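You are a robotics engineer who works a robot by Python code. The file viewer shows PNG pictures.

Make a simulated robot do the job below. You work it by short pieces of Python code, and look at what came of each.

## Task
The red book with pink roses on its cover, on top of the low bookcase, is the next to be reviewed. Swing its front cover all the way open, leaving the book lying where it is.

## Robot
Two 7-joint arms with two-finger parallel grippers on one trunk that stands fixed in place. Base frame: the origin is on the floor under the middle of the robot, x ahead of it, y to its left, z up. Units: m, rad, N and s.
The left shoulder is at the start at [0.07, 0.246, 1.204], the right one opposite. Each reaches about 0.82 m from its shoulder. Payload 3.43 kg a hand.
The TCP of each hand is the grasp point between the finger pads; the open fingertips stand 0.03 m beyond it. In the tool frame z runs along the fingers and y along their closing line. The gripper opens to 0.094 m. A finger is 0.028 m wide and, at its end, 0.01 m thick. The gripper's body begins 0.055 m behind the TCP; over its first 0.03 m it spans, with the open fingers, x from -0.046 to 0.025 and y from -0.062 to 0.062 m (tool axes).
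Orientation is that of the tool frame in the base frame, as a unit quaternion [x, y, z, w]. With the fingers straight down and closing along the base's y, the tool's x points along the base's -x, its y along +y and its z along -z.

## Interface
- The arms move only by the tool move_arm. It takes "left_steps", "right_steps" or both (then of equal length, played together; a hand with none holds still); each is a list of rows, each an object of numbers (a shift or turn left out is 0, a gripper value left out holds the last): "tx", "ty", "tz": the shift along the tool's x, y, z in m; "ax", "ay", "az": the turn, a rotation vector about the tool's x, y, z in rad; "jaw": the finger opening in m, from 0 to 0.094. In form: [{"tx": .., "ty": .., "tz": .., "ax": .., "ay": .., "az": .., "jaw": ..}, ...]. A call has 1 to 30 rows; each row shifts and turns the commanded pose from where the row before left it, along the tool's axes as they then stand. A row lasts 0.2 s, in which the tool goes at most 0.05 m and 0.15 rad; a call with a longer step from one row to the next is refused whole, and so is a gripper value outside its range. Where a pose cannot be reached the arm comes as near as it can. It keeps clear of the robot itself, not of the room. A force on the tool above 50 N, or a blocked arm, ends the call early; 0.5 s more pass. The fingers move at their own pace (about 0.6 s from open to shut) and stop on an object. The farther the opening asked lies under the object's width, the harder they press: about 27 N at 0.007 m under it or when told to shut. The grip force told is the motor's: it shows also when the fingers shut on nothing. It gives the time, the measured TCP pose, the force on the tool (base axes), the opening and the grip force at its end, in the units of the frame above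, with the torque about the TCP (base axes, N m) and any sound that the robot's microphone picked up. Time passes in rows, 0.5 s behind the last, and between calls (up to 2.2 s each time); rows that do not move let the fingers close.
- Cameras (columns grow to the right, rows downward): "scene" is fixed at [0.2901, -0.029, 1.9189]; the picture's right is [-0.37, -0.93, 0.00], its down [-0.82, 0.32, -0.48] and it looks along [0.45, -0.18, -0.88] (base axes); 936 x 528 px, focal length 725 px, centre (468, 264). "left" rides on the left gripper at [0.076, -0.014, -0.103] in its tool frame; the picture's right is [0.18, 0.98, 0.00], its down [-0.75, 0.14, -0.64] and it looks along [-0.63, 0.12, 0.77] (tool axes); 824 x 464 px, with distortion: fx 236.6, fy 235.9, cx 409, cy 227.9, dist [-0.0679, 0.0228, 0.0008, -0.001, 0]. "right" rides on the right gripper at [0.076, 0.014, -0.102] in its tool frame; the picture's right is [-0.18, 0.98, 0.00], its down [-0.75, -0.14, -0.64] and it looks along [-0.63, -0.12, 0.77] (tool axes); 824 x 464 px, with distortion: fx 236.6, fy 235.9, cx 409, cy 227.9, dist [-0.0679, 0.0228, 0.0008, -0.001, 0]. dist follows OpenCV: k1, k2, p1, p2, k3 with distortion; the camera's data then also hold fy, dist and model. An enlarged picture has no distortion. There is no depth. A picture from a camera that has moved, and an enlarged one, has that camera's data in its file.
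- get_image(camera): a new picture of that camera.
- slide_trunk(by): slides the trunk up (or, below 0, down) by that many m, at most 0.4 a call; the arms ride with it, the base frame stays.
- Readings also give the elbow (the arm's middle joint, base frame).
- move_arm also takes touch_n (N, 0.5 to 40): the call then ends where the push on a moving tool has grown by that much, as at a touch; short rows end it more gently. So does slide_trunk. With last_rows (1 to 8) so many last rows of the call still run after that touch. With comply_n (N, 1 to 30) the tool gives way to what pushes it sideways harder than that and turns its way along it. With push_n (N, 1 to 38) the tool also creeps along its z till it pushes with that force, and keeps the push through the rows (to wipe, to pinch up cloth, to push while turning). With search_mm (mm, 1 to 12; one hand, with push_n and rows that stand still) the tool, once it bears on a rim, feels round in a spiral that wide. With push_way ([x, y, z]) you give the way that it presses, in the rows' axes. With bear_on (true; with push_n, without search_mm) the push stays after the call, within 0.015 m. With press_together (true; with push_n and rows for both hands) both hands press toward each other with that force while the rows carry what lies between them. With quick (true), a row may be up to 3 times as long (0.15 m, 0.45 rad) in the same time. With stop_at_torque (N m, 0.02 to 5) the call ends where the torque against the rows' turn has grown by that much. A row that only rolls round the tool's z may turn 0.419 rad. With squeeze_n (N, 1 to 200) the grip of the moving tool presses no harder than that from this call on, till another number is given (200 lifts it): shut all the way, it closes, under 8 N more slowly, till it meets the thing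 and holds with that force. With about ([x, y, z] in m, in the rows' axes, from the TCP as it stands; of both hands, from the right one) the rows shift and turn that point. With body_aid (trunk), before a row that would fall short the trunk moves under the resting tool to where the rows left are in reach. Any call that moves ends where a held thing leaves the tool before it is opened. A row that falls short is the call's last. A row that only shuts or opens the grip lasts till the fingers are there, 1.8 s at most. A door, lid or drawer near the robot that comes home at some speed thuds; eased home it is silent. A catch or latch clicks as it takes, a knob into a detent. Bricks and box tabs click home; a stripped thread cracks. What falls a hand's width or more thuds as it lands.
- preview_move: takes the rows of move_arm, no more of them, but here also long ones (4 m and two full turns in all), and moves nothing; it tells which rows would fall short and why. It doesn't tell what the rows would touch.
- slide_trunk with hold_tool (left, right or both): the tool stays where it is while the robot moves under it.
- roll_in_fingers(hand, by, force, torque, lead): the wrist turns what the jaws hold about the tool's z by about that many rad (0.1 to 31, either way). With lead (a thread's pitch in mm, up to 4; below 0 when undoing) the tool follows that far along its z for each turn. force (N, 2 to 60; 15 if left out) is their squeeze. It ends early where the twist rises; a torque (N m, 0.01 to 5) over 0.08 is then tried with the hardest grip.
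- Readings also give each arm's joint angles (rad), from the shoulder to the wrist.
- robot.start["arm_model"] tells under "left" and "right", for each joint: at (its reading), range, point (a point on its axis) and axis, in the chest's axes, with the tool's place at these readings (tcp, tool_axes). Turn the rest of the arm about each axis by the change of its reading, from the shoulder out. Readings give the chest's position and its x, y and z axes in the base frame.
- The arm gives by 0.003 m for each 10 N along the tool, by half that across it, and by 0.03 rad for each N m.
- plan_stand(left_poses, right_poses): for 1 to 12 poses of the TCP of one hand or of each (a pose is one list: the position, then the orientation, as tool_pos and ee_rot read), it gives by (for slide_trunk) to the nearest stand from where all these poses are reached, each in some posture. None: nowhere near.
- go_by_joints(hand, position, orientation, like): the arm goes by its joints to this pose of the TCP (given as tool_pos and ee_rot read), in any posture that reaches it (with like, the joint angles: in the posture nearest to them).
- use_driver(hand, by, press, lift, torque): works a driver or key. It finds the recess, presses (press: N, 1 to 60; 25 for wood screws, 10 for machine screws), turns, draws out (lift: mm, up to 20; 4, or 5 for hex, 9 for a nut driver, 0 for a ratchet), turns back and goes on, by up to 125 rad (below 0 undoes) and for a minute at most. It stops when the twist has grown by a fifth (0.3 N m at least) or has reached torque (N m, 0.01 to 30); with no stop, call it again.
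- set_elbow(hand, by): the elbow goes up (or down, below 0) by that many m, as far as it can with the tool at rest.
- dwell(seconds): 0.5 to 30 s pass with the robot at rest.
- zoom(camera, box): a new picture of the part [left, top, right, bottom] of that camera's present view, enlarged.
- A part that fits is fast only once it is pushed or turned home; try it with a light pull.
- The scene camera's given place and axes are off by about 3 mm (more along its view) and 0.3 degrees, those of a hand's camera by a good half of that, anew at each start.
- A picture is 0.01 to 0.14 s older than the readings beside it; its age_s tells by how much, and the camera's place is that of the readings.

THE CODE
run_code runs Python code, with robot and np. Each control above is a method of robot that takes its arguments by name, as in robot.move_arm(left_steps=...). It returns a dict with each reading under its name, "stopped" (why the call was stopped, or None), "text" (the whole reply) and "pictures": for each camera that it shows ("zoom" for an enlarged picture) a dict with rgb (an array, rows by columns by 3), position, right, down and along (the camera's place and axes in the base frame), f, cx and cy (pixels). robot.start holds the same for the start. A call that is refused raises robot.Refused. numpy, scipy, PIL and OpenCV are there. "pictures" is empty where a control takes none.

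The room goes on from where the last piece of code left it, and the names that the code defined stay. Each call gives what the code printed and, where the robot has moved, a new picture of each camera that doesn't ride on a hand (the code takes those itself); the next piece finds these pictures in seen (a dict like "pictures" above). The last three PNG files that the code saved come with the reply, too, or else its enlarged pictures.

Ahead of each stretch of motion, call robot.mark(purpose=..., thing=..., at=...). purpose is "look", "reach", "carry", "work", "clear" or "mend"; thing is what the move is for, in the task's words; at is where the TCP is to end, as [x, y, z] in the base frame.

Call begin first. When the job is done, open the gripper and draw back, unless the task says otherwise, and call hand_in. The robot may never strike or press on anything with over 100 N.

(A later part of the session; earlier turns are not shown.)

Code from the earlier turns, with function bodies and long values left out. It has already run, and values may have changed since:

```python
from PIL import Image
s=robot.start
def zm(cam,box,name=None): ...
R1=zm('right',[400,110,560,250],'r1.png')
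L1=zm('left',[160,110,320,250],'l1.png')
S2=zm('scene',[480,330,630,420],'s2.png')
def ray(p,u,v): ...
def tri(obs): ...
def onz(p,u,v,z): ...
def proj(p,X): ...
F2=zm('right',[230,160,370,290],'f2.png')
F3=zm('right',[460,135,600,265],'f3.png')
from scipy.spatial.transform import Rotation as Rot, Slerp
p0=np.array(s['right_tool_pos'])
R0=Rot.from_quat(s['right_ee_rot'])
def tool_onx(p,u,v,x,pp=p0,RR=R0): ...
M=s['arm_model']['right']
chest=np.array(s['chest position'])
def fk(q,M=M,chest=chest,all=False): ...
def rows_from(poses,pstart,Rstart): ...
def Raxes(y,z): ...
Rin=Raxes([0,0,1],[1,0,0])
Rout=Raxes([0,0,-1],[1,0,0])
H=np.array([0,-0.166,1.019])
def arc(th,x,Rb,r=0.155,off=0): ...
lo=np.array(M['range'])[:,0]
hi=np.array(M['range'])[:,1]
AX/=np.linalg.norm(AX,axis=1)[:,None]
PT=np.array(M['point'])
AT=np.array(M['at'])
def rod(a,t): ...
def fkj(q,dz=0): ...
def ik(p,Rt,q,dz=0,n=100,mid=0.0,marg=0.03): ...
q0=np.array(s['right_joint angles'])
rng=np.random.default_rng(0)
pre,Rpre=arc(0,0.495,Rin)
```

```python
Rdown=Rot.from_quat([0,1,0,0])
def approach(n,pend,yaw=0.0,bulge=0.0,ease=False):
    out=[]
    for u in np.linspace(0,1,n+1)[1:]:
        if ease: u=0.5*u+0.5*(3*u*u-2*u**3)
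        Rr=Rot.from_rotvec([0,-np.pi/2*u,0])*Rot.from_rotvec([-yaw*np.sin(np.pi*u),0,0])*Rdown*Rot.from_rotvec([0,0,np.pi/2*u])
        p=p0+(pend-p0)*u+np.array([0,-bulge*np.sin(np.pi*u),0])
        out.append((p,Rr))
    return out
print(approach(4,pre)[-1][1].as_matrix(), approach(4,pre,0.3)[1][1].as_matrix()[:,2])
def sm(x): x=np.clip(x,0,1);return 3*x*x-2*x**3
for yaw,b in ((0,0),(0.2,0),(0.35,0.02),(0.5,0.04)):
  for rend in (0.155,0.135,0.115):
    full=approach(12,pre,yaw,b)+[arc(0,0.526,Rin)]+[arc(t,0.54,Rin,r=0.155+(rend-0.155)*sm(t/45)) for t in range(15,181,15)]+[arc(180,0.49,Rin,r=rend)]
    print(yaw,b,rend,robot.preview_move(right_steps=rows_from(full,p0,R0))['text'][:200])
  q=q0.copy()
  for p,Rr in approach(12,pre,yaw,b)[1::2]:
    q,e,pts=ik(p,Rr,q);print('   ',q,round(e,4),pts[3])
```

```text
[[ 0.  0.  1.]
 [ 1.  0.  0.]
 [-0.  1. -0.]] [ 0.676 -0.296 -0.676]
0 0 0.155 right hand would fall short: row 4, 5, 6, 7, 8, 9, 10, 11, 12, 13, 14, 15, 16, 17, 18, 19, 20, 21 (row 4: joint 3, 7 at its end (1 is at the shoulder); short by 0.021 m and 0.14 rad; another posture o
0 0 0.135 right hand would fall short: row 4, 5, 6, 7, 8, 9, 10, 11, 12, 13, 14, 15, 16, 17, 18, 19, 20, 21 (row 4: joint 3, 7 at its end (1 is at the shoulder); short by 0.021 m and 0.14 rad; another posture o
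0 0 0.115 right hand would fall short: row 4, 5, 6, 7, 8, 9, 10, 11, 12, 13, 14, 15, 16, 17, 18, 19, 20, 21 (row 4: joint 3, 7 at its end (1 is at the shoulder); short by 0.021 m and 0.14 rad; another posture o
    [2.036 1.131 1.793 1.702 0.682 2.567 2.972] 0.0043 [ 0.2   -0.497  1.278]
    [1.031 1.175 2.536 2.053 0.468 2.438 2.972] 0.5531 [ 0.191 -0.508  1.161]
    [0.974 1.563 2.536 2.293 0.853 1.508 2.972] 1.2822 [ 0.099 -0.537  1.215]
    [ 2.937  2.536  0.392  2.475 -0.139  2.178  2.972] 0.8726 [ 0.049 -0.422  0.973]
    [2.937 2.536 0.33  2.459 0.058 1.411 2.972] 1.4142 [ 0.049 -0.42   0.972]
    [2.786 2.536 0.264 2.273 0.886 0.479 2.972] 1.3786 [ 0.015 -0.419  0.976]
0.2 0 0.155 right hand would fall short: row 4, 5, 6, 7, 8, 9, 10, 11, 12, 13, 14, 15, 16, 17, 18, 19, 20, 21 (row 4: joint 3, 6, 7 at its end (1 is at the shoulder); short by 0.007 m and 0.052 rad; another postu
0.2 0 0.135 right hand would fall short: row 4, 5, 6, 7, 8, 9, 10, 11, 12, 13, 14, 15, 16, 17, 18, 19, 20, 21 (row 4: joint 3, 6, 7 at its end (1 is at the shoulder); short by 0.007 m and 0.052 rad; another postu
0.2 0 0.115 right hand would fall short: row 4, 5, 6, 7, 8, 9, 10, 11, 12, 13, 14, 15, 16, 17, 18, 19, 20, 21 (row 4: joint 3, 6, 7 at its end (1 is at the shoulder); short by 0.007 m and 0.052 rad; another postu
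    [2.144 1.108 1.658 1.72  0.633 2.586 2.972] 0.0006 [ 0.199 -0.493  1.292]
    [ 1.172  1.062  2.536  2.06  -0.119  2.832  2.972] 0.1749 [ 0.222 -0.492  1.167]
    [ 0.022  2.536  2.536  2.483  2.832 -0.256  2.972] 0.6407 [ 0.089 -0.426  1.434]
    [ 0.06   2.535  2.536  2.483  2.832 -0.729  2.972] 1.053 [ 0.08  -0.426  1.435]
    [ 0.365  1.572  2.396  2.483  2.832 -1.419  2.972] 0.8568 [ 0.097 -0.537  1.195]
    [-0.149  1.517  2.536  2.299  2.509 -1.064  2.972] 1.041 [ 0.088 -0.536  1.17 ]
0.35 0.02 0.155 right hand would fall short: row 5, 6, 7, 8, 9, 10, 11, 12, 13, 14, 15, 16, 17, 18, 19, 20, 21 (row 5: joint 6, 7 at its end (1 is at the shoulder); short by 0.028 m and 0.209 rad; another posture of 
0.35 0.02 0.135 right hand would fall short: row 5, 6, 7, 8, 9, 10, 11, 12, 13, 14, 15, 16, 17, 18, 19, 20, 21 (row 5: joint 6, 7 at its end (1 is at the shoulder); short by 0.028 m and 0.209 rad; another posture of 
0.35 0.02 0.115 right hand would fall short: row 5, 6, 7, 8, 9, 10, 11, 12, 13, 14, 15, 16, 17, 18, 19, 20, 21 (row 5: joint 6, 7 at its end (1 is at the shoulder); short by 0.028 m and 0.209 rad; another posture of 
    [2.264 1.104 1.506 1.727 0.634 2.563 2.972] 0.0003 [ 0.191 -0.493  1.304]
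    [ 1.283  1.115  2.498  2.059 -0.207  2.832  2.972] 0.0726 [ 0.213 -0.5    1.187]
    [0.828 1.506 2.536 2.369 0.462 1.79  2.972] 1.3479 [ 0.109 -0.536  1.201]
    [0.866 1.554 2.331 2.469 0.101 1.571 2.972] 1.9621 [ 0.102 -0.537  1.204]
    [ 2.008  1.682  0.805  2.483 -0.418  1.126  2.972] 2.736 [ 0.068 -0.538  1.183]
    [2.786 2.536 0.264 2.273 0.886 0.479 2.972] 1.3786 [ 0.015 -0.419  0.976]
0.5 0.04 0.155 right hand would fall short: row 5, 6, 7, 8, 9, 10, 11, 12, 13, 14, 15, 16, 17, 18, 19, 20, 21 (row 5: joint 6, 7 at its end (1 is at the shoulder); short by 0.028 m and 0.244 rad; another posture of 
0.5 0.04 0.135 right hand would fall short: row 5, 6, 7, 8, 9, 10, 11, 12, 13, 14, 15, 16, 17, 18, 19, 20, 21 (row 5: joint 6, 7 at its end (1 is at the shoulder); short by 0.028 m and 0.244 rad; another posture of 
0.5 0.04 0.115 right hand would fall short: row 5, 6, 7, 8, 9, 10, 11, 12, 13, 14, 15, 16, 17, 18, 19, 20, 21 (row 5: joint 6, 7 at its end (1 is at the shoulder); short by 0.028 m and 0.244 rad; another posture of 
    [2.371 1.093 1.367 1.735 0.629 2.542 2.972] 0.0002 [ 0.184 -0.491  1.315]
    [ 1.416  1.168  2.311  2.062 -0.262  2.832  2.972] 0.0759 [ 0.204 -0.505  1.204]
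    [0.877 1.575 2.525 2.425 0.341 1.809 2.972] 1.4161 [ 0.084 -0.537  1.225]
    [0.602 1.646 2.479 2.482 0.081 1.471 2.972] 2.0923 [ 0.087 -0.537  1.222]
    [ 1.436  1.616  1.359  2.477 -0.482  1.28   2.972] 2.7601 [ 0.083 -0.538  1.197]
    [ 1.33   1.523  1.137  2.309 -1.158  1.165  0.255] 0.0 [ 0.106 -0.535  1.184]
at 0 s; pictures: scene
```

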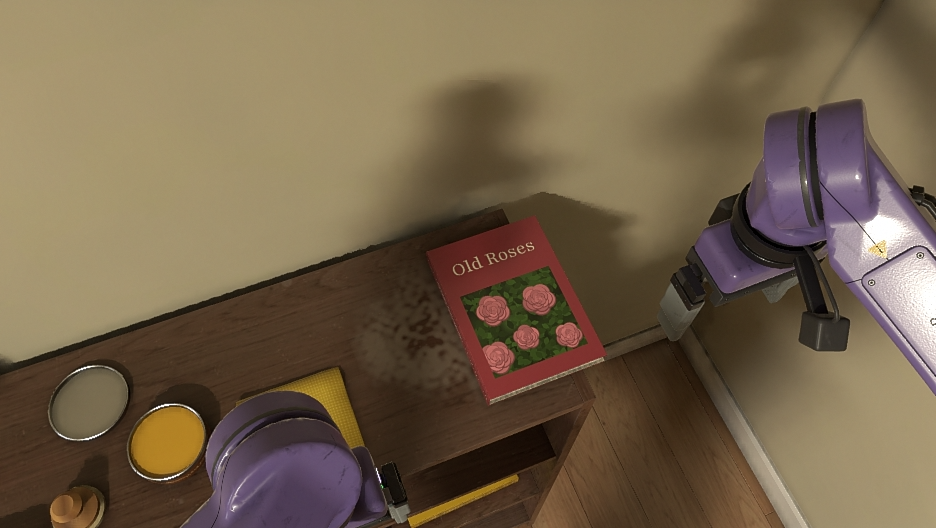

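```python
look=np.array([0.49,-0.325,1.075])
def approach2(n,pend,seed,k):
    q1,e,pts=ik(pend,Rin,seed)
    us=np.linspace(0,1,201);Ps=[];Rs=[]
    for u in us:
        p,Rm,_,_=fkj(q0+(q1-q0)*u);Ps.append(p);Rs.append(Rm)
    Ps=np.array(Ps);Rs=Rot.from_matrix(np.array(Rs))
    ang=np.r_[0,np.cumsum((Rs[:-1].inv()*Rs[1:]).magnitude())]
    sl=Slerp(ang/ang[-1],Rs);out=[]
    for w in np.linspace(0,1,n+1)[1:]:
        pj=np.array([np.interp(w,ang/ang[-1],Ps[:,i]) for i in range(3)])
        pl=p0+(pend-p0)*w
        p=pl+np.array([0.3,k,0])*(pj-pl)
        out.append((p,sl(w)))
    out[-1]=(pend,Rin)
    return out,ang[-1]
for seed in ([2.27,0.75,0.01,2.22,-1.05,1.66,0.63],[2.3,1.0,0.1,2.3,-1.1,1.5,0.45]):
 for k in (0.3,0.5,0.7):
  ap,tot=approach2(12,look,seed,k)
  for rend in (0.155,0.135,0.115):
    full=ap+[arc(0,0.51,Rin),arc(0,0.526,Rin)]+[arc(t,0.543,Rin,r=0.155+(rend-0.155)*sm(t/45)) for t in range(15,181,15)]+[arc(180,0.49,Rin,r=rend)]
    print(seed[1],k,round(tot,2),rend,robot.preview_move(right_steps=rows_from(full,p0,R0))['text'][:170])
  q=q0.copy()
  for i,(p,Rr) in enumerate(ap):
    q,e,pts=ik(p,Rr,q)
    if i%3==2: print('   ',p,q,round(e,4),pts[3],pts[5])
```

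```text
0.75 0.3 4.29 0.155 right hand would fall short: row 22 (row 22: the arm would meet the robot's body; short by 0.01 m and 0.07 rad; another posture of the arm reaches the last pose; with bod
0.75 0.3 4.29 0.135 right hand would fall short: row 23 (row 23: the arm would meet the robot's body; short by 0.027 m and 0.209 rad; another posture of the arm reaches the last pose; with b
0.75 0.3 4.29 0.115 right hand would fall short: row 24 (row 24: the arm would meet the robot's body; short by 0.021 m and 0.192 rad; another posture of the arm reaches the last pose; with b
    [ 0.482 -0.385  1.277] [2.84  0.452 0.394 1.687 1.101 2.153 2.164] 0.0 [ 0.174 -0.364  1.451] [ 0.484 -0.244  1.404]
    [ 0.494 -0.392  1.21 ] [2.742 0.204 0.208 2.054 0.749 1.902 1.931] 0.0001 [ 0.207 -0.3    1.456] [ 0.442 -0.211  1.234]
    [ 0.504 -0.37   1.143] [ 2.573 -0.141 -0.034  2.32   0.265  1.714  1.809] 0.0 [ 0.249 -0.208  1.431] [ 0.363 -0.246  1.118]
    [ 0.49  -0.325  1.075] [ 2.281 -0.371 -0.399  2.43  -0.67   2.016  1.439] 0.0001 [ 0.295 -0.153  1.363] [ 0.3   -0.325  1.075]
0.75 0.5 4.29 0.155 right hand would fall short: row 22 (row 22: the arm would meet the robot's body; short by 0.009 m and 0.052 rad; another posture of the arm reaches the last pose; with b
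0.75 0.5 4.29 0.135 right hand would fall short: row 23 (row 23: the arm would meet the robot's body; short by 0.026 m and 0.192 rad; another posture of the arm reaches the last pose; with b
0.75 0.5 4.29 0.115 right hand would fall short: row 24 (row 24: the arm would meet the robot's body; short by 0.016 m and 0.14 rad; another posture of the arm reaches the last pose; with bo
    [ 0.482 -0.413  1.277] [2.857 0.501 0.354 1.684 1.067 2.125 2.139] 0.0 [ 0.169 -0.378  1.446] [ 0.484 -0.271  1.404]
    [ 0.494 -0.429  1.21 ] [2.763 0.279 0.133 2.061 0.677 1.854 1.937] 0.0001 [ 0.2   -0.323  1.454] [ 0.442 -0.248  1.234]
    [ 0.504 -0.396  1.143] [ 2.563 -0.088 -0.108  2.317  0.177  1.708  1.831] 0.0001 [ 0.252 -0.225  1.431] [ 0.363 -0.272  1.118]
    [ 0.49  -0.325  1.075] [ 2.281 -0.371 -0.399  2.43  -0.67   2.016  1.439] 0.0001 [ 0.295 -0.153  1.363] [ 0.3   -0.325  1.075]
0.75 0.7 4.29 0.155 right hand would fall short: row 22 (row 22: the arm would meet the robot's body; short by 0.007 m and 0.052 rad; another posture of the arm reaches the last pose; with b
0.75 0.7 4.29 0.135 right hand would fall short: row 23 (row 23: the arm would meet the robot's body; short by 0.024 m and 0.192 rad; another posture of the arm reaches the last pose; with b
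0.75 0.7 4.29 0.115 right hand would fall short: row 24 (row 24: the arm would meet the robot's body; short by 0.022 m and 0.209 rad; another posture of the arm reaches the last pose; with b
    [ 0.482 -0.441  1.277] [2.873 0.548 0.315 1.674 1.035 2.097 2.111] 0.0 [ 0.163 -0.39   1.441] [ 0.484 -0.299  1.404]
    [ 0.494 -0.466  1.21 ] [2.784 0.354 0.059 2.053 0.606 1.804 1.938] 0.0 [ 0.192 -0.346  1.45 ] [ 0.442 -0.284  1.234]
    [ 0.504 -0.422  1.143] [ 2.556 -0.029 -0.178  2.305  0.088  1.701  1.847] 0.0001 [ 0.254 -0.244  1.431] [ 0.363 -0.298  1.118]
    [ 0.49  -0.325  1.075] [ 2.281 -0.371 -0.399  2.43  -0.67   2.016  1.439] 0.0001 [ 0.295 -0.153  1.363] [ 0.3   -0.325  1.075]
1.0 0.3 4.31 0.155 right hand would fall short: row 22 (row 22: the arm would meet the robot's body; short by 0.009 m and 0.052 rad; another posture of the arm reaches the last pose; with b
1.0 0.3 4.31 0.135 right hand would fall short: row 23 (row 23: the arm would meet the robot's body; short by 0.026 m and 0.192 rad; another posture of the arm reaches the last pose; with b
1.0 0.3 4.31 0.115 right hand would fall short: row 24 (row 24: the arm would meet the robot's body; short by 0.016 m and 0.14 rad; another posture of the arm reaches the last pose; with bo
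    [ 0.482 -0.392  1.277] [2.863 0.505 0.401 1.706 1.104 2.117 2.131] 0.0 [ 0.167 -0.377  1.447] [ 0.477 -0.255  1.41 ]
    [ 0.493 -0.4    1.21 ] [2.798 0.305 0.215 2.081 0.755 1.835 1.855] 0.0001 [ 0.19  -0.328  1.457] [ 0.434 -0.225  1.252]
    [ 0.503 -0.377  1.143] [ 2.657 -0.008 -0.021  2.353  0.235  1.616  1.729] 0.0 [ 0.23  -0.246  1.448] [ 0.359 -0.253  1.138]
    [ 0.49  -0.325  1.075] [ 2.281 -0.371 -0.399  2.43  -0.67   2.016  1.438] 0.0001 [ 0.295 -0.153  1.363] [ 0.3   -0.325  1.075]
1.0 0.5 4.31 0.155 right hand would fall short: row 22 (row 22: the arm would meet the robot's body; short by 0.019 m and 0.122 rad; another posture of the arm reaches the last pose; with b
1.0 0.5 4.31 0.135 right hand would fall short: row 23 (row 23: the arm would meet the robot's body; short by 0.016 m and 0.14 rad; another posture of the arm reaches the last pose; with bo
1.0 0.5 4.31 0.115 right hand would fall short: row 24 (row 24: the arm would meet the robot's body; short by 0.016 m and 0.14 rad; another posture of the arm reaches the last pose; with bo
    [ 0.482 -0.424  1.277] [2.885 0.56  0.353 1.698 1.066 2.087 2.097] 0.0 [ 0.16  -0.393  1.441] [ 0.477 -0.287  1.41 ]
    [ 0.493 -0.442  1.21 ] [2.829 0.391 0.125 2.082 0.674 1.778 1.849] 0.0001 [ 0.18  -0.354  1.452] [ 0.434 -0.267  1.252]
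    [ 0.503 -0.407  1.143] [ 2.658  0.061 -0.108  2.346  0.129  1.601  1.744] 0.0 [ 0.23  -0.268  1.447] [ 0.359 -0.283  1.138]
    [ 0.49  -0.325  1.075] [ 2.281 -0.371 -0.399  2.43  -0.67   2.016  1.438] 0.0001 [ 0.295 -0.153  1.363] [ 0.3   -0.325  1.075]
1.0 0.7 4.31 0.155 right hand would fall short: row 23 (row 23: the arm would meet the robot's body; short by 0.041 m and 0.279 rad; another posture of the arm reaches the last pose; with b
1.0 0.7 4.31 0.135 right hand would fall short: row 23 (row 23: the arm would meet the robot's body; short by 0.023 m and 0.175 rad; another posture of the arm reaches the last pose; with b
1.0 0.7 4.31 0.115 right hand would fall short: row 24 (row 24: the arm would meet the robot's body; short by 0.021 m and 0.192 rad; another posture of the arm reaches the last pose; with b
    [ 0.482 -0.456  1.277] [2.903 0.612 0.307 1.679 1.03  2.055 2.06 ] 0.0 [ 0.154 -0.406  1.434] [ 0.477 -0.319  1.41 ]
    [ 0.493 -0.484  1.21 ] [2.861 0.476 0.037 2.063 0.597 1.719 1.836] 0.0 [ 0.169 -0.379  1.445] [ 0.434 -0.309  1.252]
    [ 0.503 -0.437  1.143] [ 2.663  0.138 -0.19   2.327  0.024  1.584  1.749] 0.0001 [ 0.227 -0.293  1.446] [ 0.359 -0.313  1.138]
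    [ 0.49  -0.325  1.075] [ 2.281 -0.371 -0.399  2.43  -0.67   2.016  1.439] 0.0001 [ 0.295 -0.153  1.363] [ 0.3   -0.325  1.075]
at 0 s; pictures: scene
```

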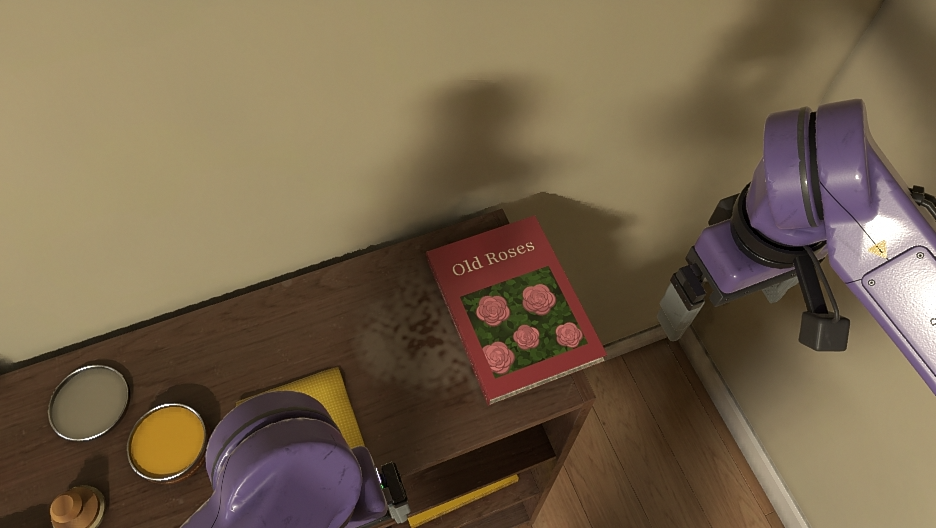

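```python
ap,tot=approach2(8,look,[2.3,1.0,0.1,2.3,-1.1,1.5,0.45],0.5)
full=ap+[arc(0,0.51,Rin),arc(0,0.526,Rin)]+[arc(t,0.543,Rin,r=0.155) for t in range(10,181,10)]+[arc(180,0.49,Rin)]
rr=rows_from(full,p0,R0)
print(len(rr),robot.preview_move(right_steps=rr)['text'])
for l0 in (dict(ty=0.15),dict(ty=0.05),dict(tz=-0.08)):
    print(l0,robot.preview_move(right_steps=rr,left_steps=[l0]+[dict(tx=0)]*(len(rr)-1))['text'])
```

```text
29 every row is in reach
{'ty': 0.15} every row is in reach
{'ty': 0.05} every row is in reach
{'tz': -0.08} every row is in reach
at 0 s; pictures: scene
```

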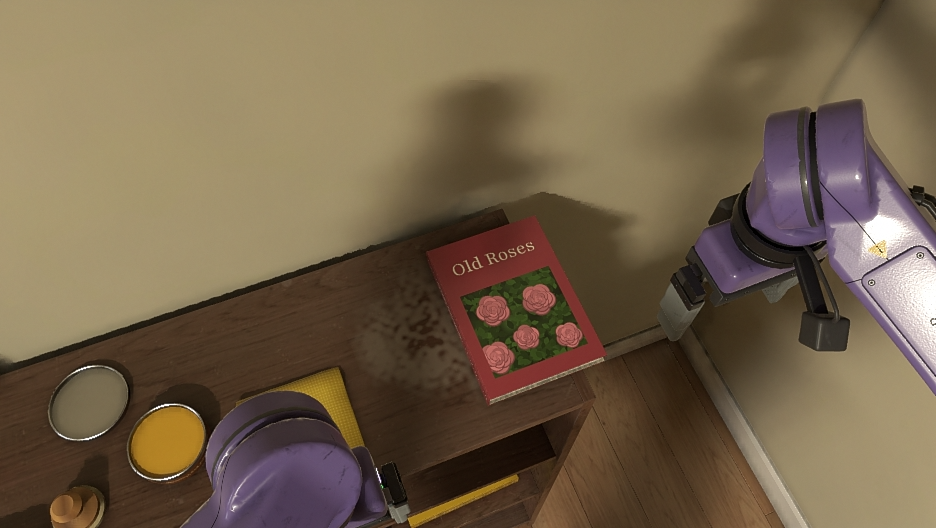

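```python
ap,tot=approach2(30,look,[2.3,1.0,0.1,2.3,-1.1,1.5,0.45],0.5)
rr=rows_from(ap,p0,R0);rr[20]['jaw']=0.012
print(max(np.linalg.norm([r['ax'],r['ay'],r['az']]) for r in rr),max(np.linalg.norm([r['tx'],r['ty'],r['tz']]) for r in rr))
pv=robot.preview_move(right_steps=rr)['text'];print(pv)
if pv.startswith('every'):
    robot.mark(purpose='reach',thing='front cover of the red book',at=[float(x) for x in look])
    r1=robot.move_arm(right_steps=rr);print(r1['text'])
    G0=robot.get_image(camera='right')['pictures']['right'];Image.fromarray(G0['rgb']).save('g0.png')
    c=proj(G0,[0.553,-0.31,1.015]);print(c)
```

```text
0.14377441905374574 0.016279646560433122
every row is in reach
time_s: 6.7
left_tool_pos: [0.4234, 0.0343, 1.2961]
left_ee_rot: [-0.001, 1.0, -0.001, 0.0]
left_force: [0.0, -0.5, -0.4]
left_torque: [-0.03, -0.04, 0.01]
left_grip_width: 0.0939
left_finger_force: 0.2
left_joint angles: [2.841, 0.133, 0.794, 1.503, 0.274, -1.836, 1.351]
left_elbow: [0.1775, 0.261, 1.4756]
right_tool_pos: [0.489, -0.3245, 1.076]
right_ee_rot: [0.501, 0.499, 0.499, 0.501]
right_force: [-1.0, -0.1, 0.0]
right_torque: [0.04, 0.04, -0.01]
right_grip_width: 0.0124
right_finger_force: 0.1
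right_joint angles: [2.377, -0.161, -0.332, 2.442, -0.784, 1.995, 1.248]
right_elbow: [0.2876, -0.2118, 1.3933]
right joints allow a turn about the tool's z of: [2.618, -0.349]
trunk travel left (down, up): [-0.784, 0.056]
chest position: [-0.0006, -0.0013, 1.2051]
chest axes: [[1.0, 0.0, -0.0001], [0.0, 1.0, 0.0001], [0.0001, -0.0001, 1.0]]
[324.906 159.414]
at 7 s; pictures: scene, g0.png
```

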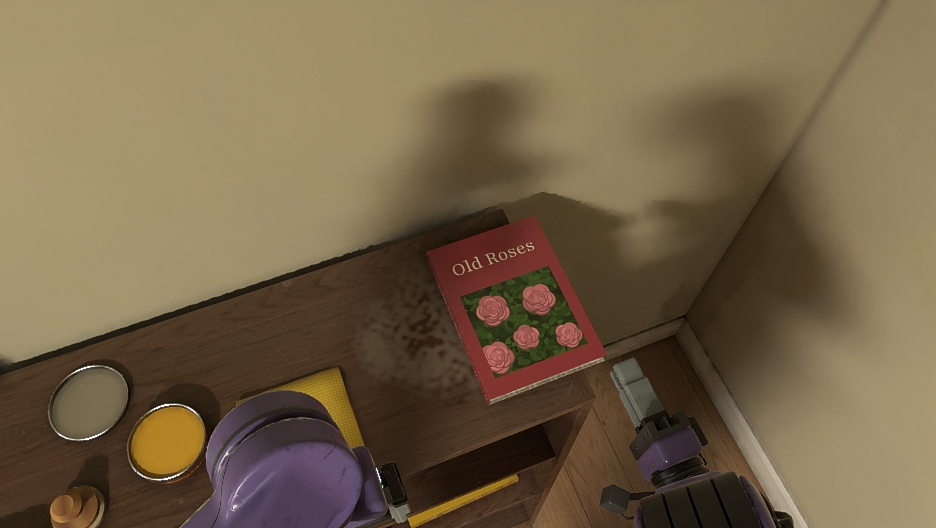

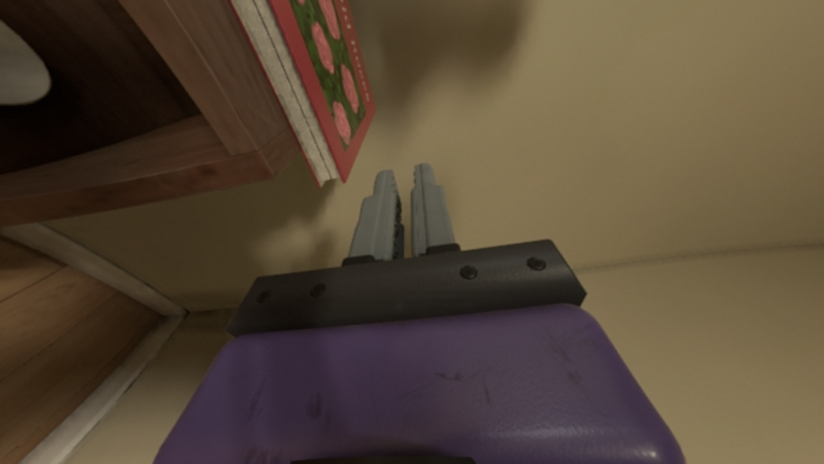

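```python
G1=zm('right',[290,130,380,205],'g1.png')
G2=zm('right',[355,145,455,225],'g2.png')
G3=zm('right',[220,0,440,200],'g3.png')
def show(p,d):
    for k,X in d.items(): print(k,proj(p,X))
show(G1,{'A':[0.5531,-0.3329,1.0211],'Ab':[0.5529,-0.3327,0.9997]})
full=[arc(0,0.51,Rin),arc(0,0.526,Rin)]+[arc(t,0.543,Rin,r=0.155) for t in np.arange(7.5,181,7.5)]+[arc(180,0.49,Rin)]
print(robot.preview_move(right_steps=rows_from(full,look,Rin))['text'])
```

```text
A [472.506 340.089]
Ab [323.913 364.564]
right hand would fall short: row 24 (row 24: the arm would meet the robot's body; short by 0.02 m and 0.14 rad; another posture of the arm reaches the last pose; with body_aid the robot looks for a place from which the rows are in reach)
at 7 s; pictures: scene, g1.png, g2.png, g3.png
```

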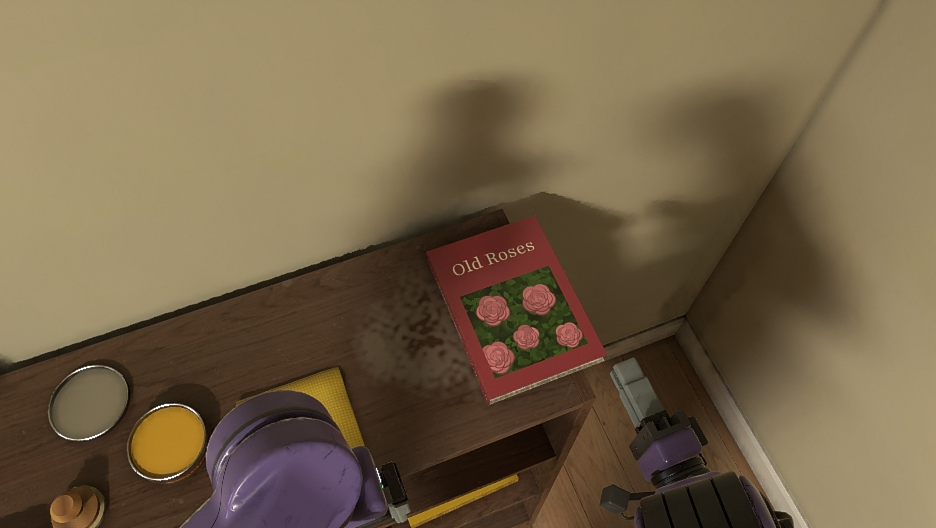

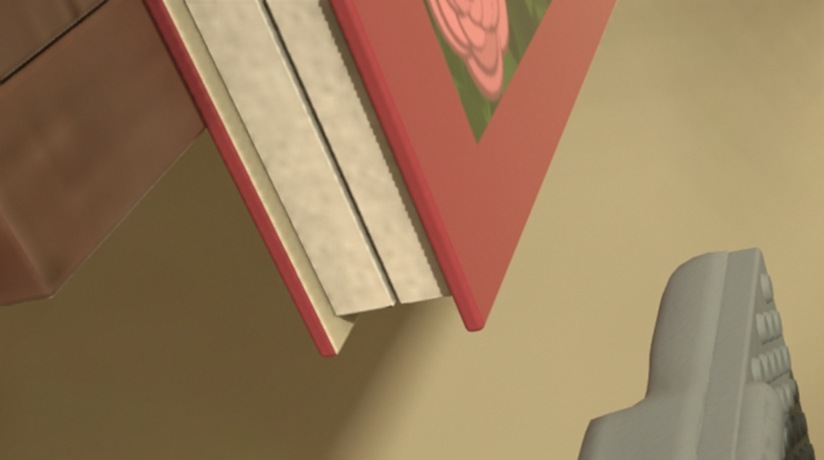

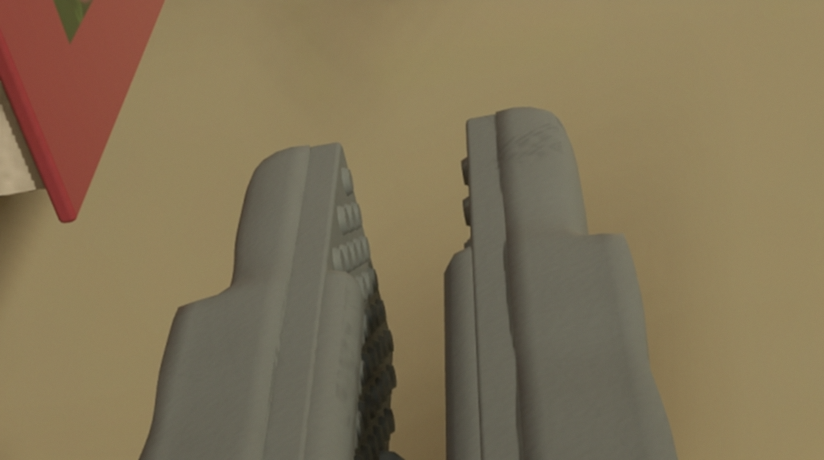

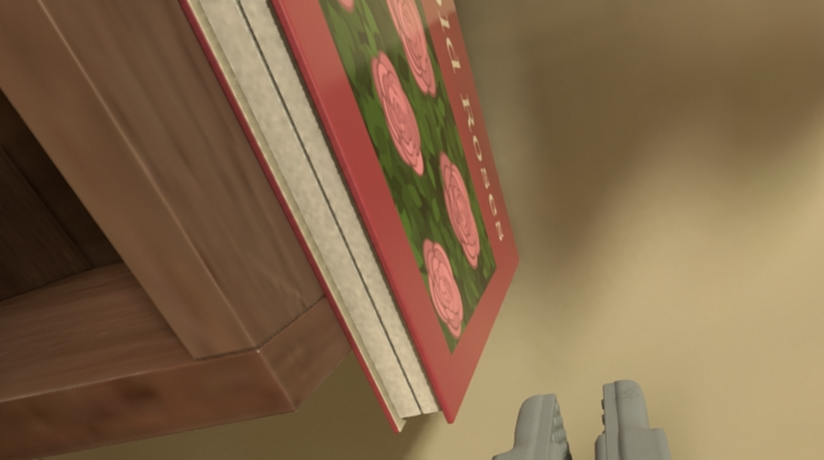

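```python
np.set_printoptions(precision=4,suppress=True,linewidth=200)
p1=np.array(r1['right_tool_pos']);Rq1=Rot.from_quat(r1['right_ee_rot'])
print('A',tri([(R1,232,115),(G1,484,328)]),tri([(R1,232,115),(G1,484,328),(S2,773,149),(L1,201,122)]))
print('pnf',tri([(R1,267,150),(G1,478,144)]),tri([(R1,267,150),(G1,478,144),(S2,662,79),(L1,257,170)]))
print('pff',tri([(R1,287,323),(G3,497,266)]))
print('C',tri([(R1,276,415),(G3,519,259)]))
print('case',tri([(R1,278,14),(G3,295,411)]),tri([(R1,278,14),(G3,295,411),(S2,709,398),(L1,272,32)]))
def toolray(p,u,v,pp,RR):
    o,d=ray(p,u,v);return RR.inv().apply(o-pp),RR.inv().apply(d)
def tri2(rs):
    A=np.zeros((3,3));b=np.zeros(3)
    for o,d in rs:
        Mx=np.eye(3)-np.outer(d,d);A+=Mx;b+=Mx@o
    x=np.linalg.solve(A,b);return x,[np.linalg.norm(np.cross(x-o,d)) for o,d in rs]
sh=(0.0937-0.0124)/2
o,d=toolray(F2,524,78,p0,R0);print('lower tip',tri2([(o+[0,sh,0],d),toolray(G2,340,143,p1,Rq1)]))
o,d=toolray(F3,239,78,p0,R0);print('upper tip',tri2([(o-[0,sh,0],d),toolray(G2,468,120,p1,Rq1)]))
for uv in [(340,143),(308,146),(262,160),(248,190),(232,287),(178,307),(468,120),(555,113),(585,233),(622,236),(352,180),(462,170)]: print(uv,tool_onx(G2,*uv,0.014,p1,Rq1))
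def arc2(th,x,r=0.155,off=0,al=0,pitch=0):
    p,Rr=arc(th,x,Rin,r,off)
    return p,Rr*Rot.from_rotvec([0,-np.radians(al),0])*Rot.from_rotvec([-np.radians(pitch),0,0])
print(arc2(180,0.54,al=15,pitch=10)[1].as_matrix())
for al in (0,10,15,20):
  for rend in (0.155,0.135):
    full=[arc(0,0.51,Rin),arc(0,0.526,Rin)]+[arc2(t,0.543,r=0.155+(rend-0.155)*sm(t/45),al=al*sm((t-15)/120),pitch=8*sm((t-120)/60)) for t in np.arange(7.5,181,7.5)]+[arc2(180,0.49,r=rend,al=al,pitch=8)]
    print(al,rend,robot.preview_move(right_steps=rows_from(full,look,Rin))['text'])
```

```text
A (array([ 0.551 , -0.3327,  1.0234]), [2.1, 2.1]) (array([ 0.5526, -0.3321,  1.0228]), [3.3, 1.0, 2.6, 0.8])
pnf (array([ 0.5744, -0.3159,  1.0237]), [1.4, 1.4]) (array([ 0.5765, -0.3156,  1.0226]), [2.6, 0.8, 2.4, 0.4])
pff (array([ 0.699 , -0.3156,  1.0238]), [1.7, 1.7])
C (array([ 0.7835, -0.3318,  1.0228]), [1.6, 1.6])
case (array([ 0.5093, -0.3002,  0.9992]), [1.7, 1.7]) (array([ 0.5109, -0.2997,  0.998 ]), [2.8, 1.0, 2.9, 1.0])
lower tip (array([ 0.0139, -0.008 ,  0.0318]), [np.float64(0.0007681892720266566), np.float64(0.0007681892720266551)])
upper tip (array([0.0125, 0.006 , 0.0346]), [np.float64(0.0005696677253109261), np.float64(0.0005696677253109196)])
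(340, 143) [ 0.014  -0.0078  0.0298]
(308, 146) [ 0.014  -0.0114  0.0304]
(262, 160) [ 0.014  -0.0164  0.029 ]
(248, 190) [ 0.014  -0.0172  0.0225]
(232, 287) [ 0.014  -0.0167  0.0034]
(178, 307) [ 0.014  -0.0216  0.0014]
(468, 120) [0.014  0.0063 0.03  ]
(555, 113) [0.014  0.0155 0.0281]
(585, 233) [0.014  0.0164 0.0029]
(622, 236) [0.014  0.0196 0.0013]
(352, 180) [ 0.014  -0.006   0.0208]
(462, 170) [0.014  0.0054 0.0189]
[[ 0.2588 -0.1677  0.9513]
 [-0.9659 -0.0449  0.2549]
 [-0.     -0.9848 -0.1736]]
0 0.155 every row is in reach
0 0.135 every row is in reach
10 0.155 every row is in reach
10 0.135 every row is in reach
15 0.155 every row is in reach
15 0.135 every row is in reach
20 0.155 every row is in reach
20 0.135 every row is in reach
at 7 s; pictures: scene
```

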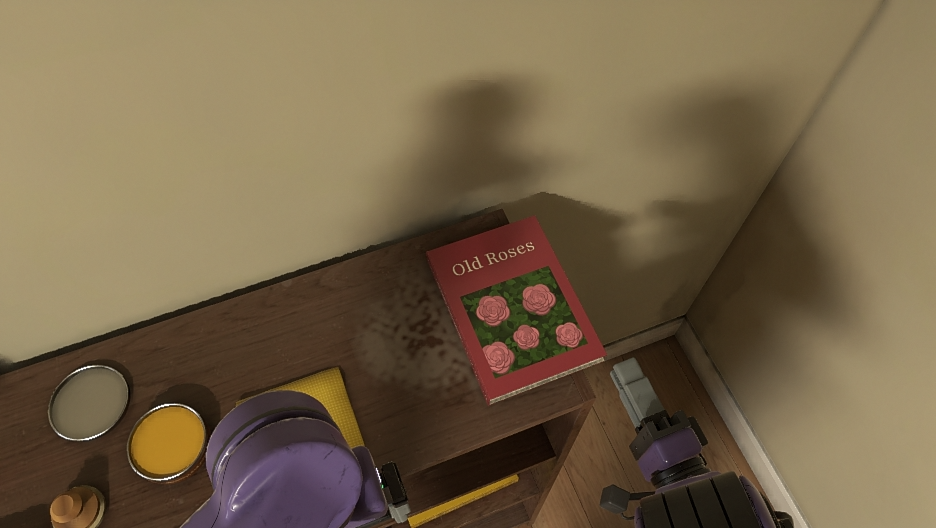

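```python
cur=[look.copy(),Rin]
def go(poses,**kw):
    rr=rows_from(poses,cur[0],cur[1])
    r=robot.move_arm(right_steps=rr,**kw)
    cur[0],cur[1]=np.array(poses[-1][0],float),poses[-1][1]
    print('stopped',r['stopped']);print('\n'.join(l for l in r['text'].split('\n') if not l.startswith(('left','chest a'))))
    return r
tg=np.array([0.508,-0.321,1.0225])
robot.mark(purpose='reach',thing='front cover of the red book',at=tg.tolist())
r2=go([(look+(tg-look)*np.array([u,w,w]),Rin) for u,w in ((0.12,0.25),(0.35,0.58),(0.6,0.83),(0.82,0.96),(1,1))])
H1=zm('right',[355,135,455,215],'h1.png')
H2=zm('right',[290,0,510,200],'h2.png')
S5=zm('scene',[560,330,660,410],'s5.png')
```

```text
stopped None
time_s: 8.1
right_tool_pos: [0.5077, -0.3212, 1.0239]
right_ee_rot: [0.501, 0.499, 0.499, 0.501]
right_force: [0.3, 0.3, 0.7]
right_torque: [0.02, -0.01, 0.01]
right_grip_width: 0.0124
right_finger_force: 0.0
right_joint angles: [2.175, -0.127, -0.286, 2.292, -0.752, 2.065, 1.175]
right_elbow: [0.3238, -0.2186, 1.346]
right joints allow a turn about the tool's z of: [2.618, -0.524]
trunk travel left (down, up): [-0.784, 0.056]
chest position: [-0.0006, -0.0013, 1.2051]
at 8 s; pictures: scene, h1.png, h2.png, s5.png
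```

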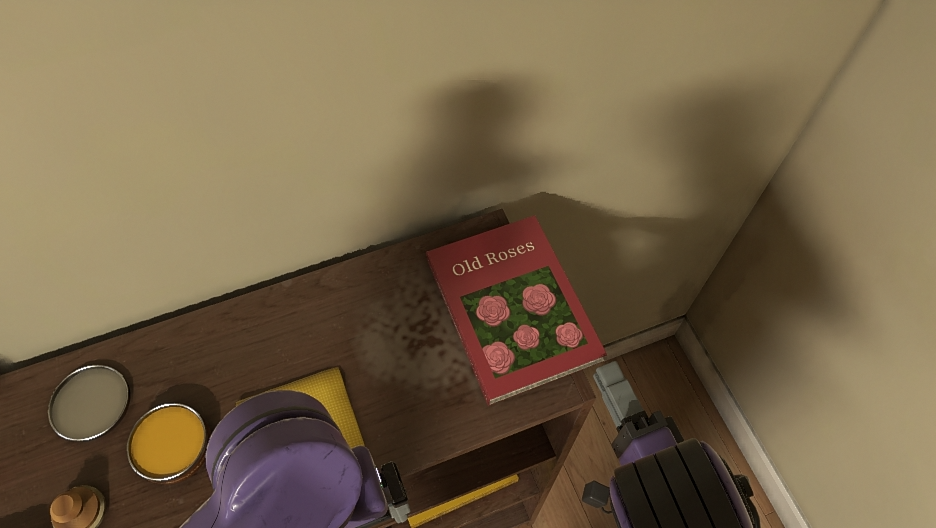

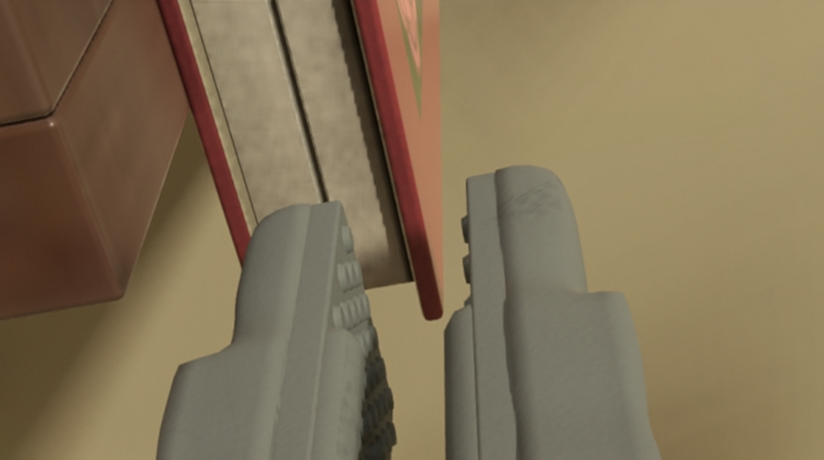

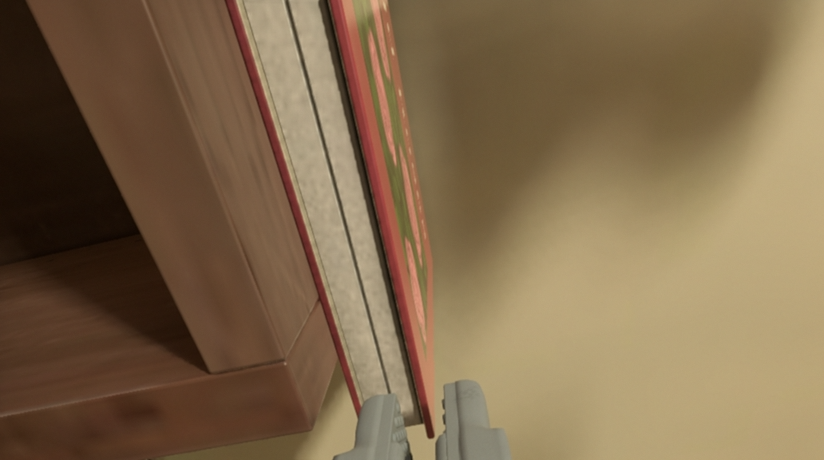

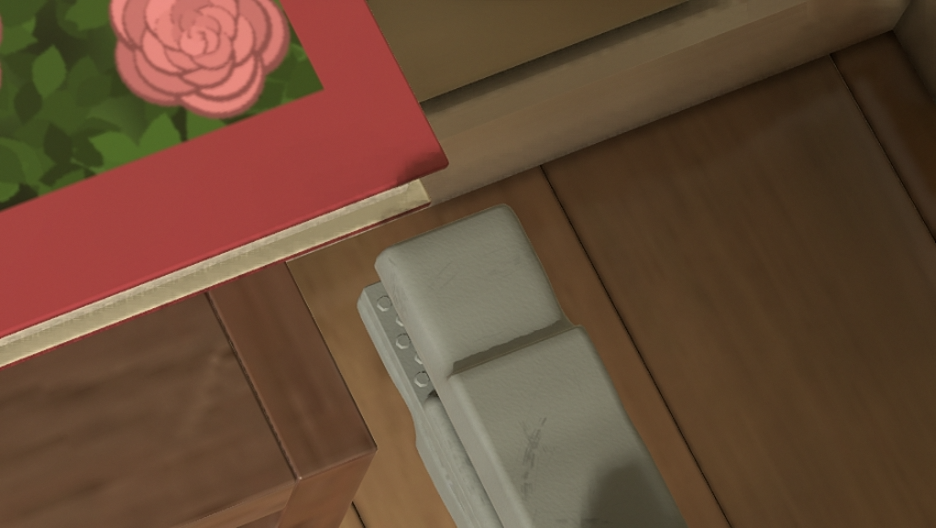

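```python
p2=np.array(r2['right_tool_pos']);Rq2=Rot.from_quat(r2['right_ee_rot'])
print('cam in tool',Rq2.inv().apply(H1['position']-p2),Rq1.inv().apply(G1['position']-p1),R0.inv().apply(R1['position']-p0))
print('A top',tri([(G1,484,328),(H1,442,317)]))
print('A bot',tri([(G1,467,330),(H1,424,319)]))
print('case',tri([(G1,50,297),(H1,122,297)]))
print('pnf',tri([(G1,478,144),(H1,420,120)]))
for uv in [(340,201),(262,218),(248,248),(468,178),(352,238),(462,228)]: print(uv,p2+Rq2.apply(tool_onx(H1,*uv,0.014,p2,Rq2)))
# scene: cover edge and finger tip
print('scene A',onz(S5,449,163,1.0228),onz(S5,0,335,1.0228))
print('scene lower tip corner',onz(S5,364,288,1.0165),onz(S5,380,282,1.0165))
print('scene upper tip',onz(S5,385,250,1.038),onz(S5,505,204,1.038))
print('scene case',onz(S5,377,448,0.999),onz(S5,287,263,0.999))
for z in (1.0014,):
    a=onz(G1,337,354,z);b=onz(G1,337,316,z);print(a,b,b-a)
```

```text
cam in tool [ 0.0783  0.0146 -0.1037] [ 0.0765  0.0142 -0.1038] [ 0.0764  0.0138 -0.1011]
A top (array([ 0.5541, -0.3318,  1.023 ]), [0.2, 0.2])
A bot (array([ 0.554 , -0.3316,  1.0207]), [0.2, 0.2])
case (array([ 0.511 , -0.2988,  0.9991]), [0.4, 0.4])
pnf (array([ 0.5775, -0.3152,  1.0232]), [0.4, 0.4])
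(340, 201) [ 0.5416 -0.3073  1.0159]
(262, 218) [ 0.5408 -0.3073  1.007 ]
(248, 248) [ 0.5341 -0.3073  1.0061]
(468, 178) [ 0.5417 -0.3073  1.0304]
(352, 238) [ 0.5322 -0.3073  1.0177]
(462, 228) [ 0.5302 -0.3073  1.0295]
scene A [ 0.5548 -0.3305  1.0228] [ 0.5548 -0.2322  1.0228]
scene lower tip corner [ 0.5391 -0.3049  1.0165] [ 0.5391 -0.3084  1.0165]
scene upper tip [ 0.5387 -0.3056  1.038 ] [ 0.5387 -0.3317  1.038 ]
scene case [ 0.5128 -0.2978  0.999 ] [ 0.5545 -0.2981  0.999 ]
[ 0.5544 -0.3322  1.0014] [ 0.5592 -0.329   1.0014] [0.0048 0.0033 0.    ]
at 8 s; pictures: none, as the robot has not moved
```

```python
a=cur[0].copy();tg=a+np.array([0.0187,0,-0.0008])
robot.mark(purpose='reach',thing='front cover of the red book',at=tg.tolist())
r3=go([(a+(tg-a)*u,Rin) for u in (0.3,0.6,0.82,0.94,1)])
I1=zm('right',[355,135,455,215],'i1.png')
S6=zm('scene',[560,330,660,410],'s6.png')
import cv2
def shift(a,b,box,m=140):
    x0,y0,x1,y1=box;t=a['rgb'][y0:y1,x0:x1]
    res=cv2.matchTemplate(b['rgb'],t,cv2.TM_CCOEFF_NORMED);_,v,_,l=cv2.minMaxLoc(res);return l[0]-x0,l[1]-y0,v
d=shift(S5,S6,(435,310,575,390));print(d,onz(S6,505+d[0],350+d[1],1.0412)-onz(S5,505,350,1.042))
print('book',shift(S5,S6,(100,20,330,140)))
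```

```text
stopped None
time_s: 9.3
right_tool_pos: [0.5261, -0.3199, 1.0243]
right_ee_rot: [0.501, 0.499, 0.499, 0.501]
right_force: [0.5, -0.2, -1.0]
right_torque: [-0.03, -0.02, -0.03]
right_grip_width: 0.0124
right_finger_force: 0.0
right_joint angles: [2.182, -0.099, -0.272, 2.234, -0.723, 1.979, 1.196]
right_elbow: [0.3207, -0.2255, 1.3479]
right joints allow a turn about the tool's z of: [2.618, -0.698]
trunk travel left (down, up): [-0.784, 0.056]
chest position: [-0.0007, -0.0013, 1.2051]
(-44, -87, 0.9891549348831177) [ 0.0191 -0.0004 -0.0008]
book (0, 0, 0.9991572499275208)
at 9 s; pictures: scene, i1.png, s6.png
```

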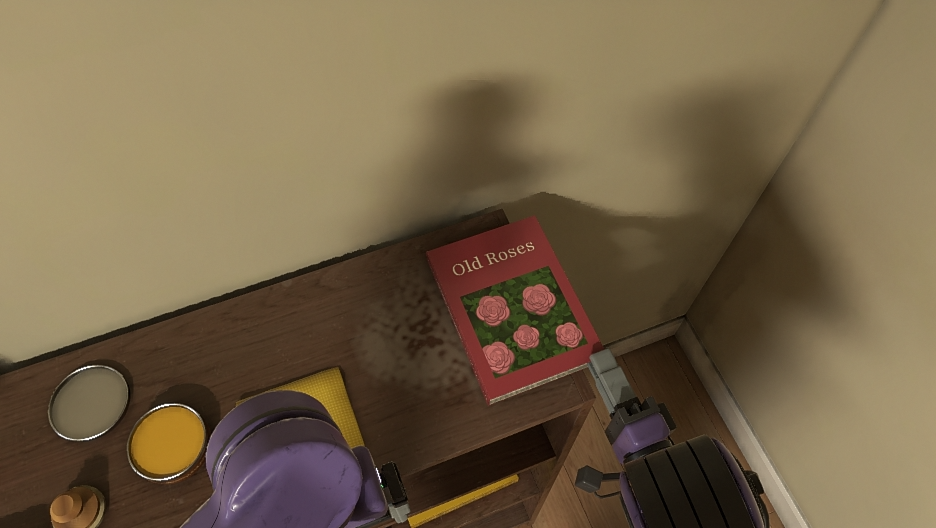

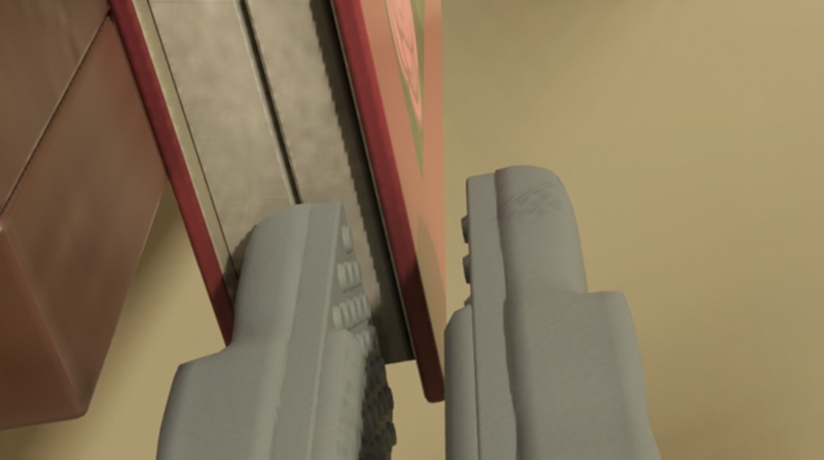

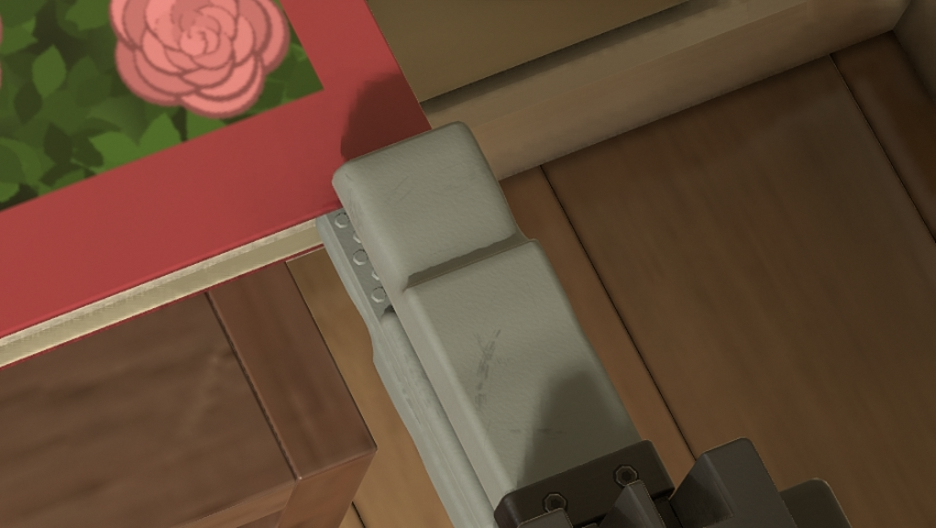

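```python
H=np.array([0,-0.165,cur[0][2]]);x0=cur[0][0]
poses=[arc2(t,x0+dx,r=0.156) for t,dx in ((0.8,0),(1.8,0),(3,0),(4.6,0),(6.4,0),(8.2,0.0005),(10,0.002))]
robot.mark(purpose='work',thing='front cover of the red book',at=poses[-1][0].tolist())
r4=go(poses)
J1=zm('right',[300,90,480,230],'j1.png')
S7=zm('scene',[470,300,670,430],'s7.png')
```

```text
stopped None
time_s: 11.3
right_tool_pos: [0.5277, -0.3189, 1.0507]
right_ee_rot: [0.458, 0.539, 0.455, 0.541]
right_force: [-1.0, -0.2, 0.4]
right_torque: [0.0, 0.02, 0.01]
right_grip_width: 0.0123
right_finger_force: 0.3
right_joint angles: [2.267, -0.161, -0.295, 2.279, -0.679, 1.909, 1.114]
right_elbow: [0.3102, -0.2065, 1.3667]
right joints allow a turn about the tool's z of: [2.793, -0.349]
trunk travel left (down, up): [-0.784, 0.056]
chest position: [-0.0007, -0.0014, 1.2051]
at 11 s; pictures: scene, j1.png, s7.png
```

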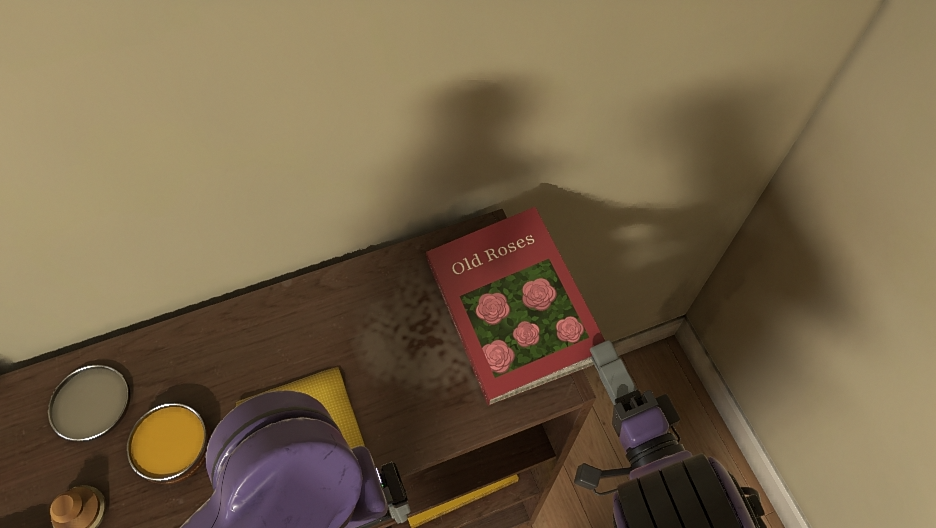

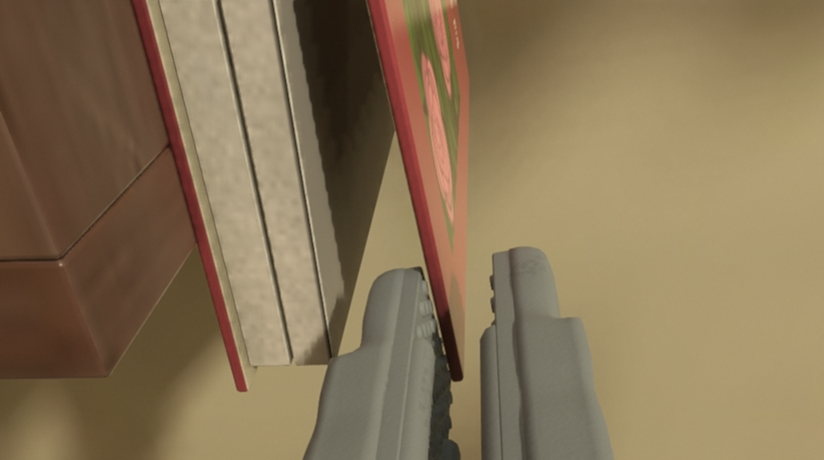

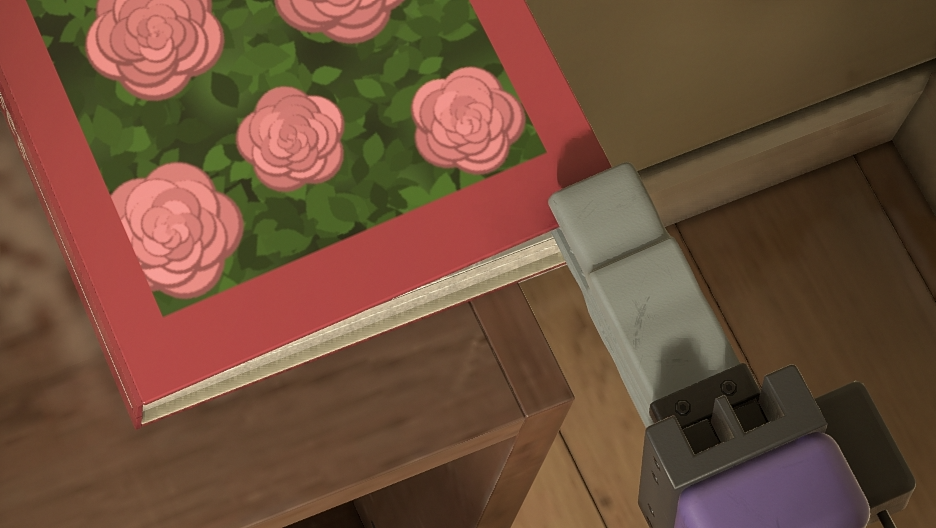

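```python
def swing(t,al=12,rend=0.14):
    x=x0+0.002+(0.542-x0-0.002)*min(1,np.sin(np.pi/2*min(1,(t-10)/16)))
    return arc2(t,x,r=0.156+(rend-0.156)*sm((t-12)/50),al=al*sm((t-20)/110),pitch=12*sm((t-100)/72))
st=np.r_[2,3.5,5,6.5,[7.4]*17,6.5,5.5,4,2.5];ts=10+np.cumsum(st)*160/st.sum()
for al in (0,6,12,18):
    poses=[swing(t,al) for t in ts]
    pe,Re=swing(179,al)
    rr=rows_from(poses+[(pe,Re),(pe+[-0.04,-0.005,0.002],Re),(pe+[-0.09,-0.03,0.05],Re)],*cur)
    print(al,len(rr),max(np.linalg.norm([r['ax'],r['ay'],r['az']]) for r in rr[:-3]),robot.preview_move(right_steps=rr)['text'])
```

```text
0 28 0.1319807303310775 every row is in reach
6 28 0.13516259019109064 every row is in reach
12 28 0.13823767737506873 every row is in reach
18 28 0.14118034496831824 every row is in reach
at 11 s; pictures: scene
```

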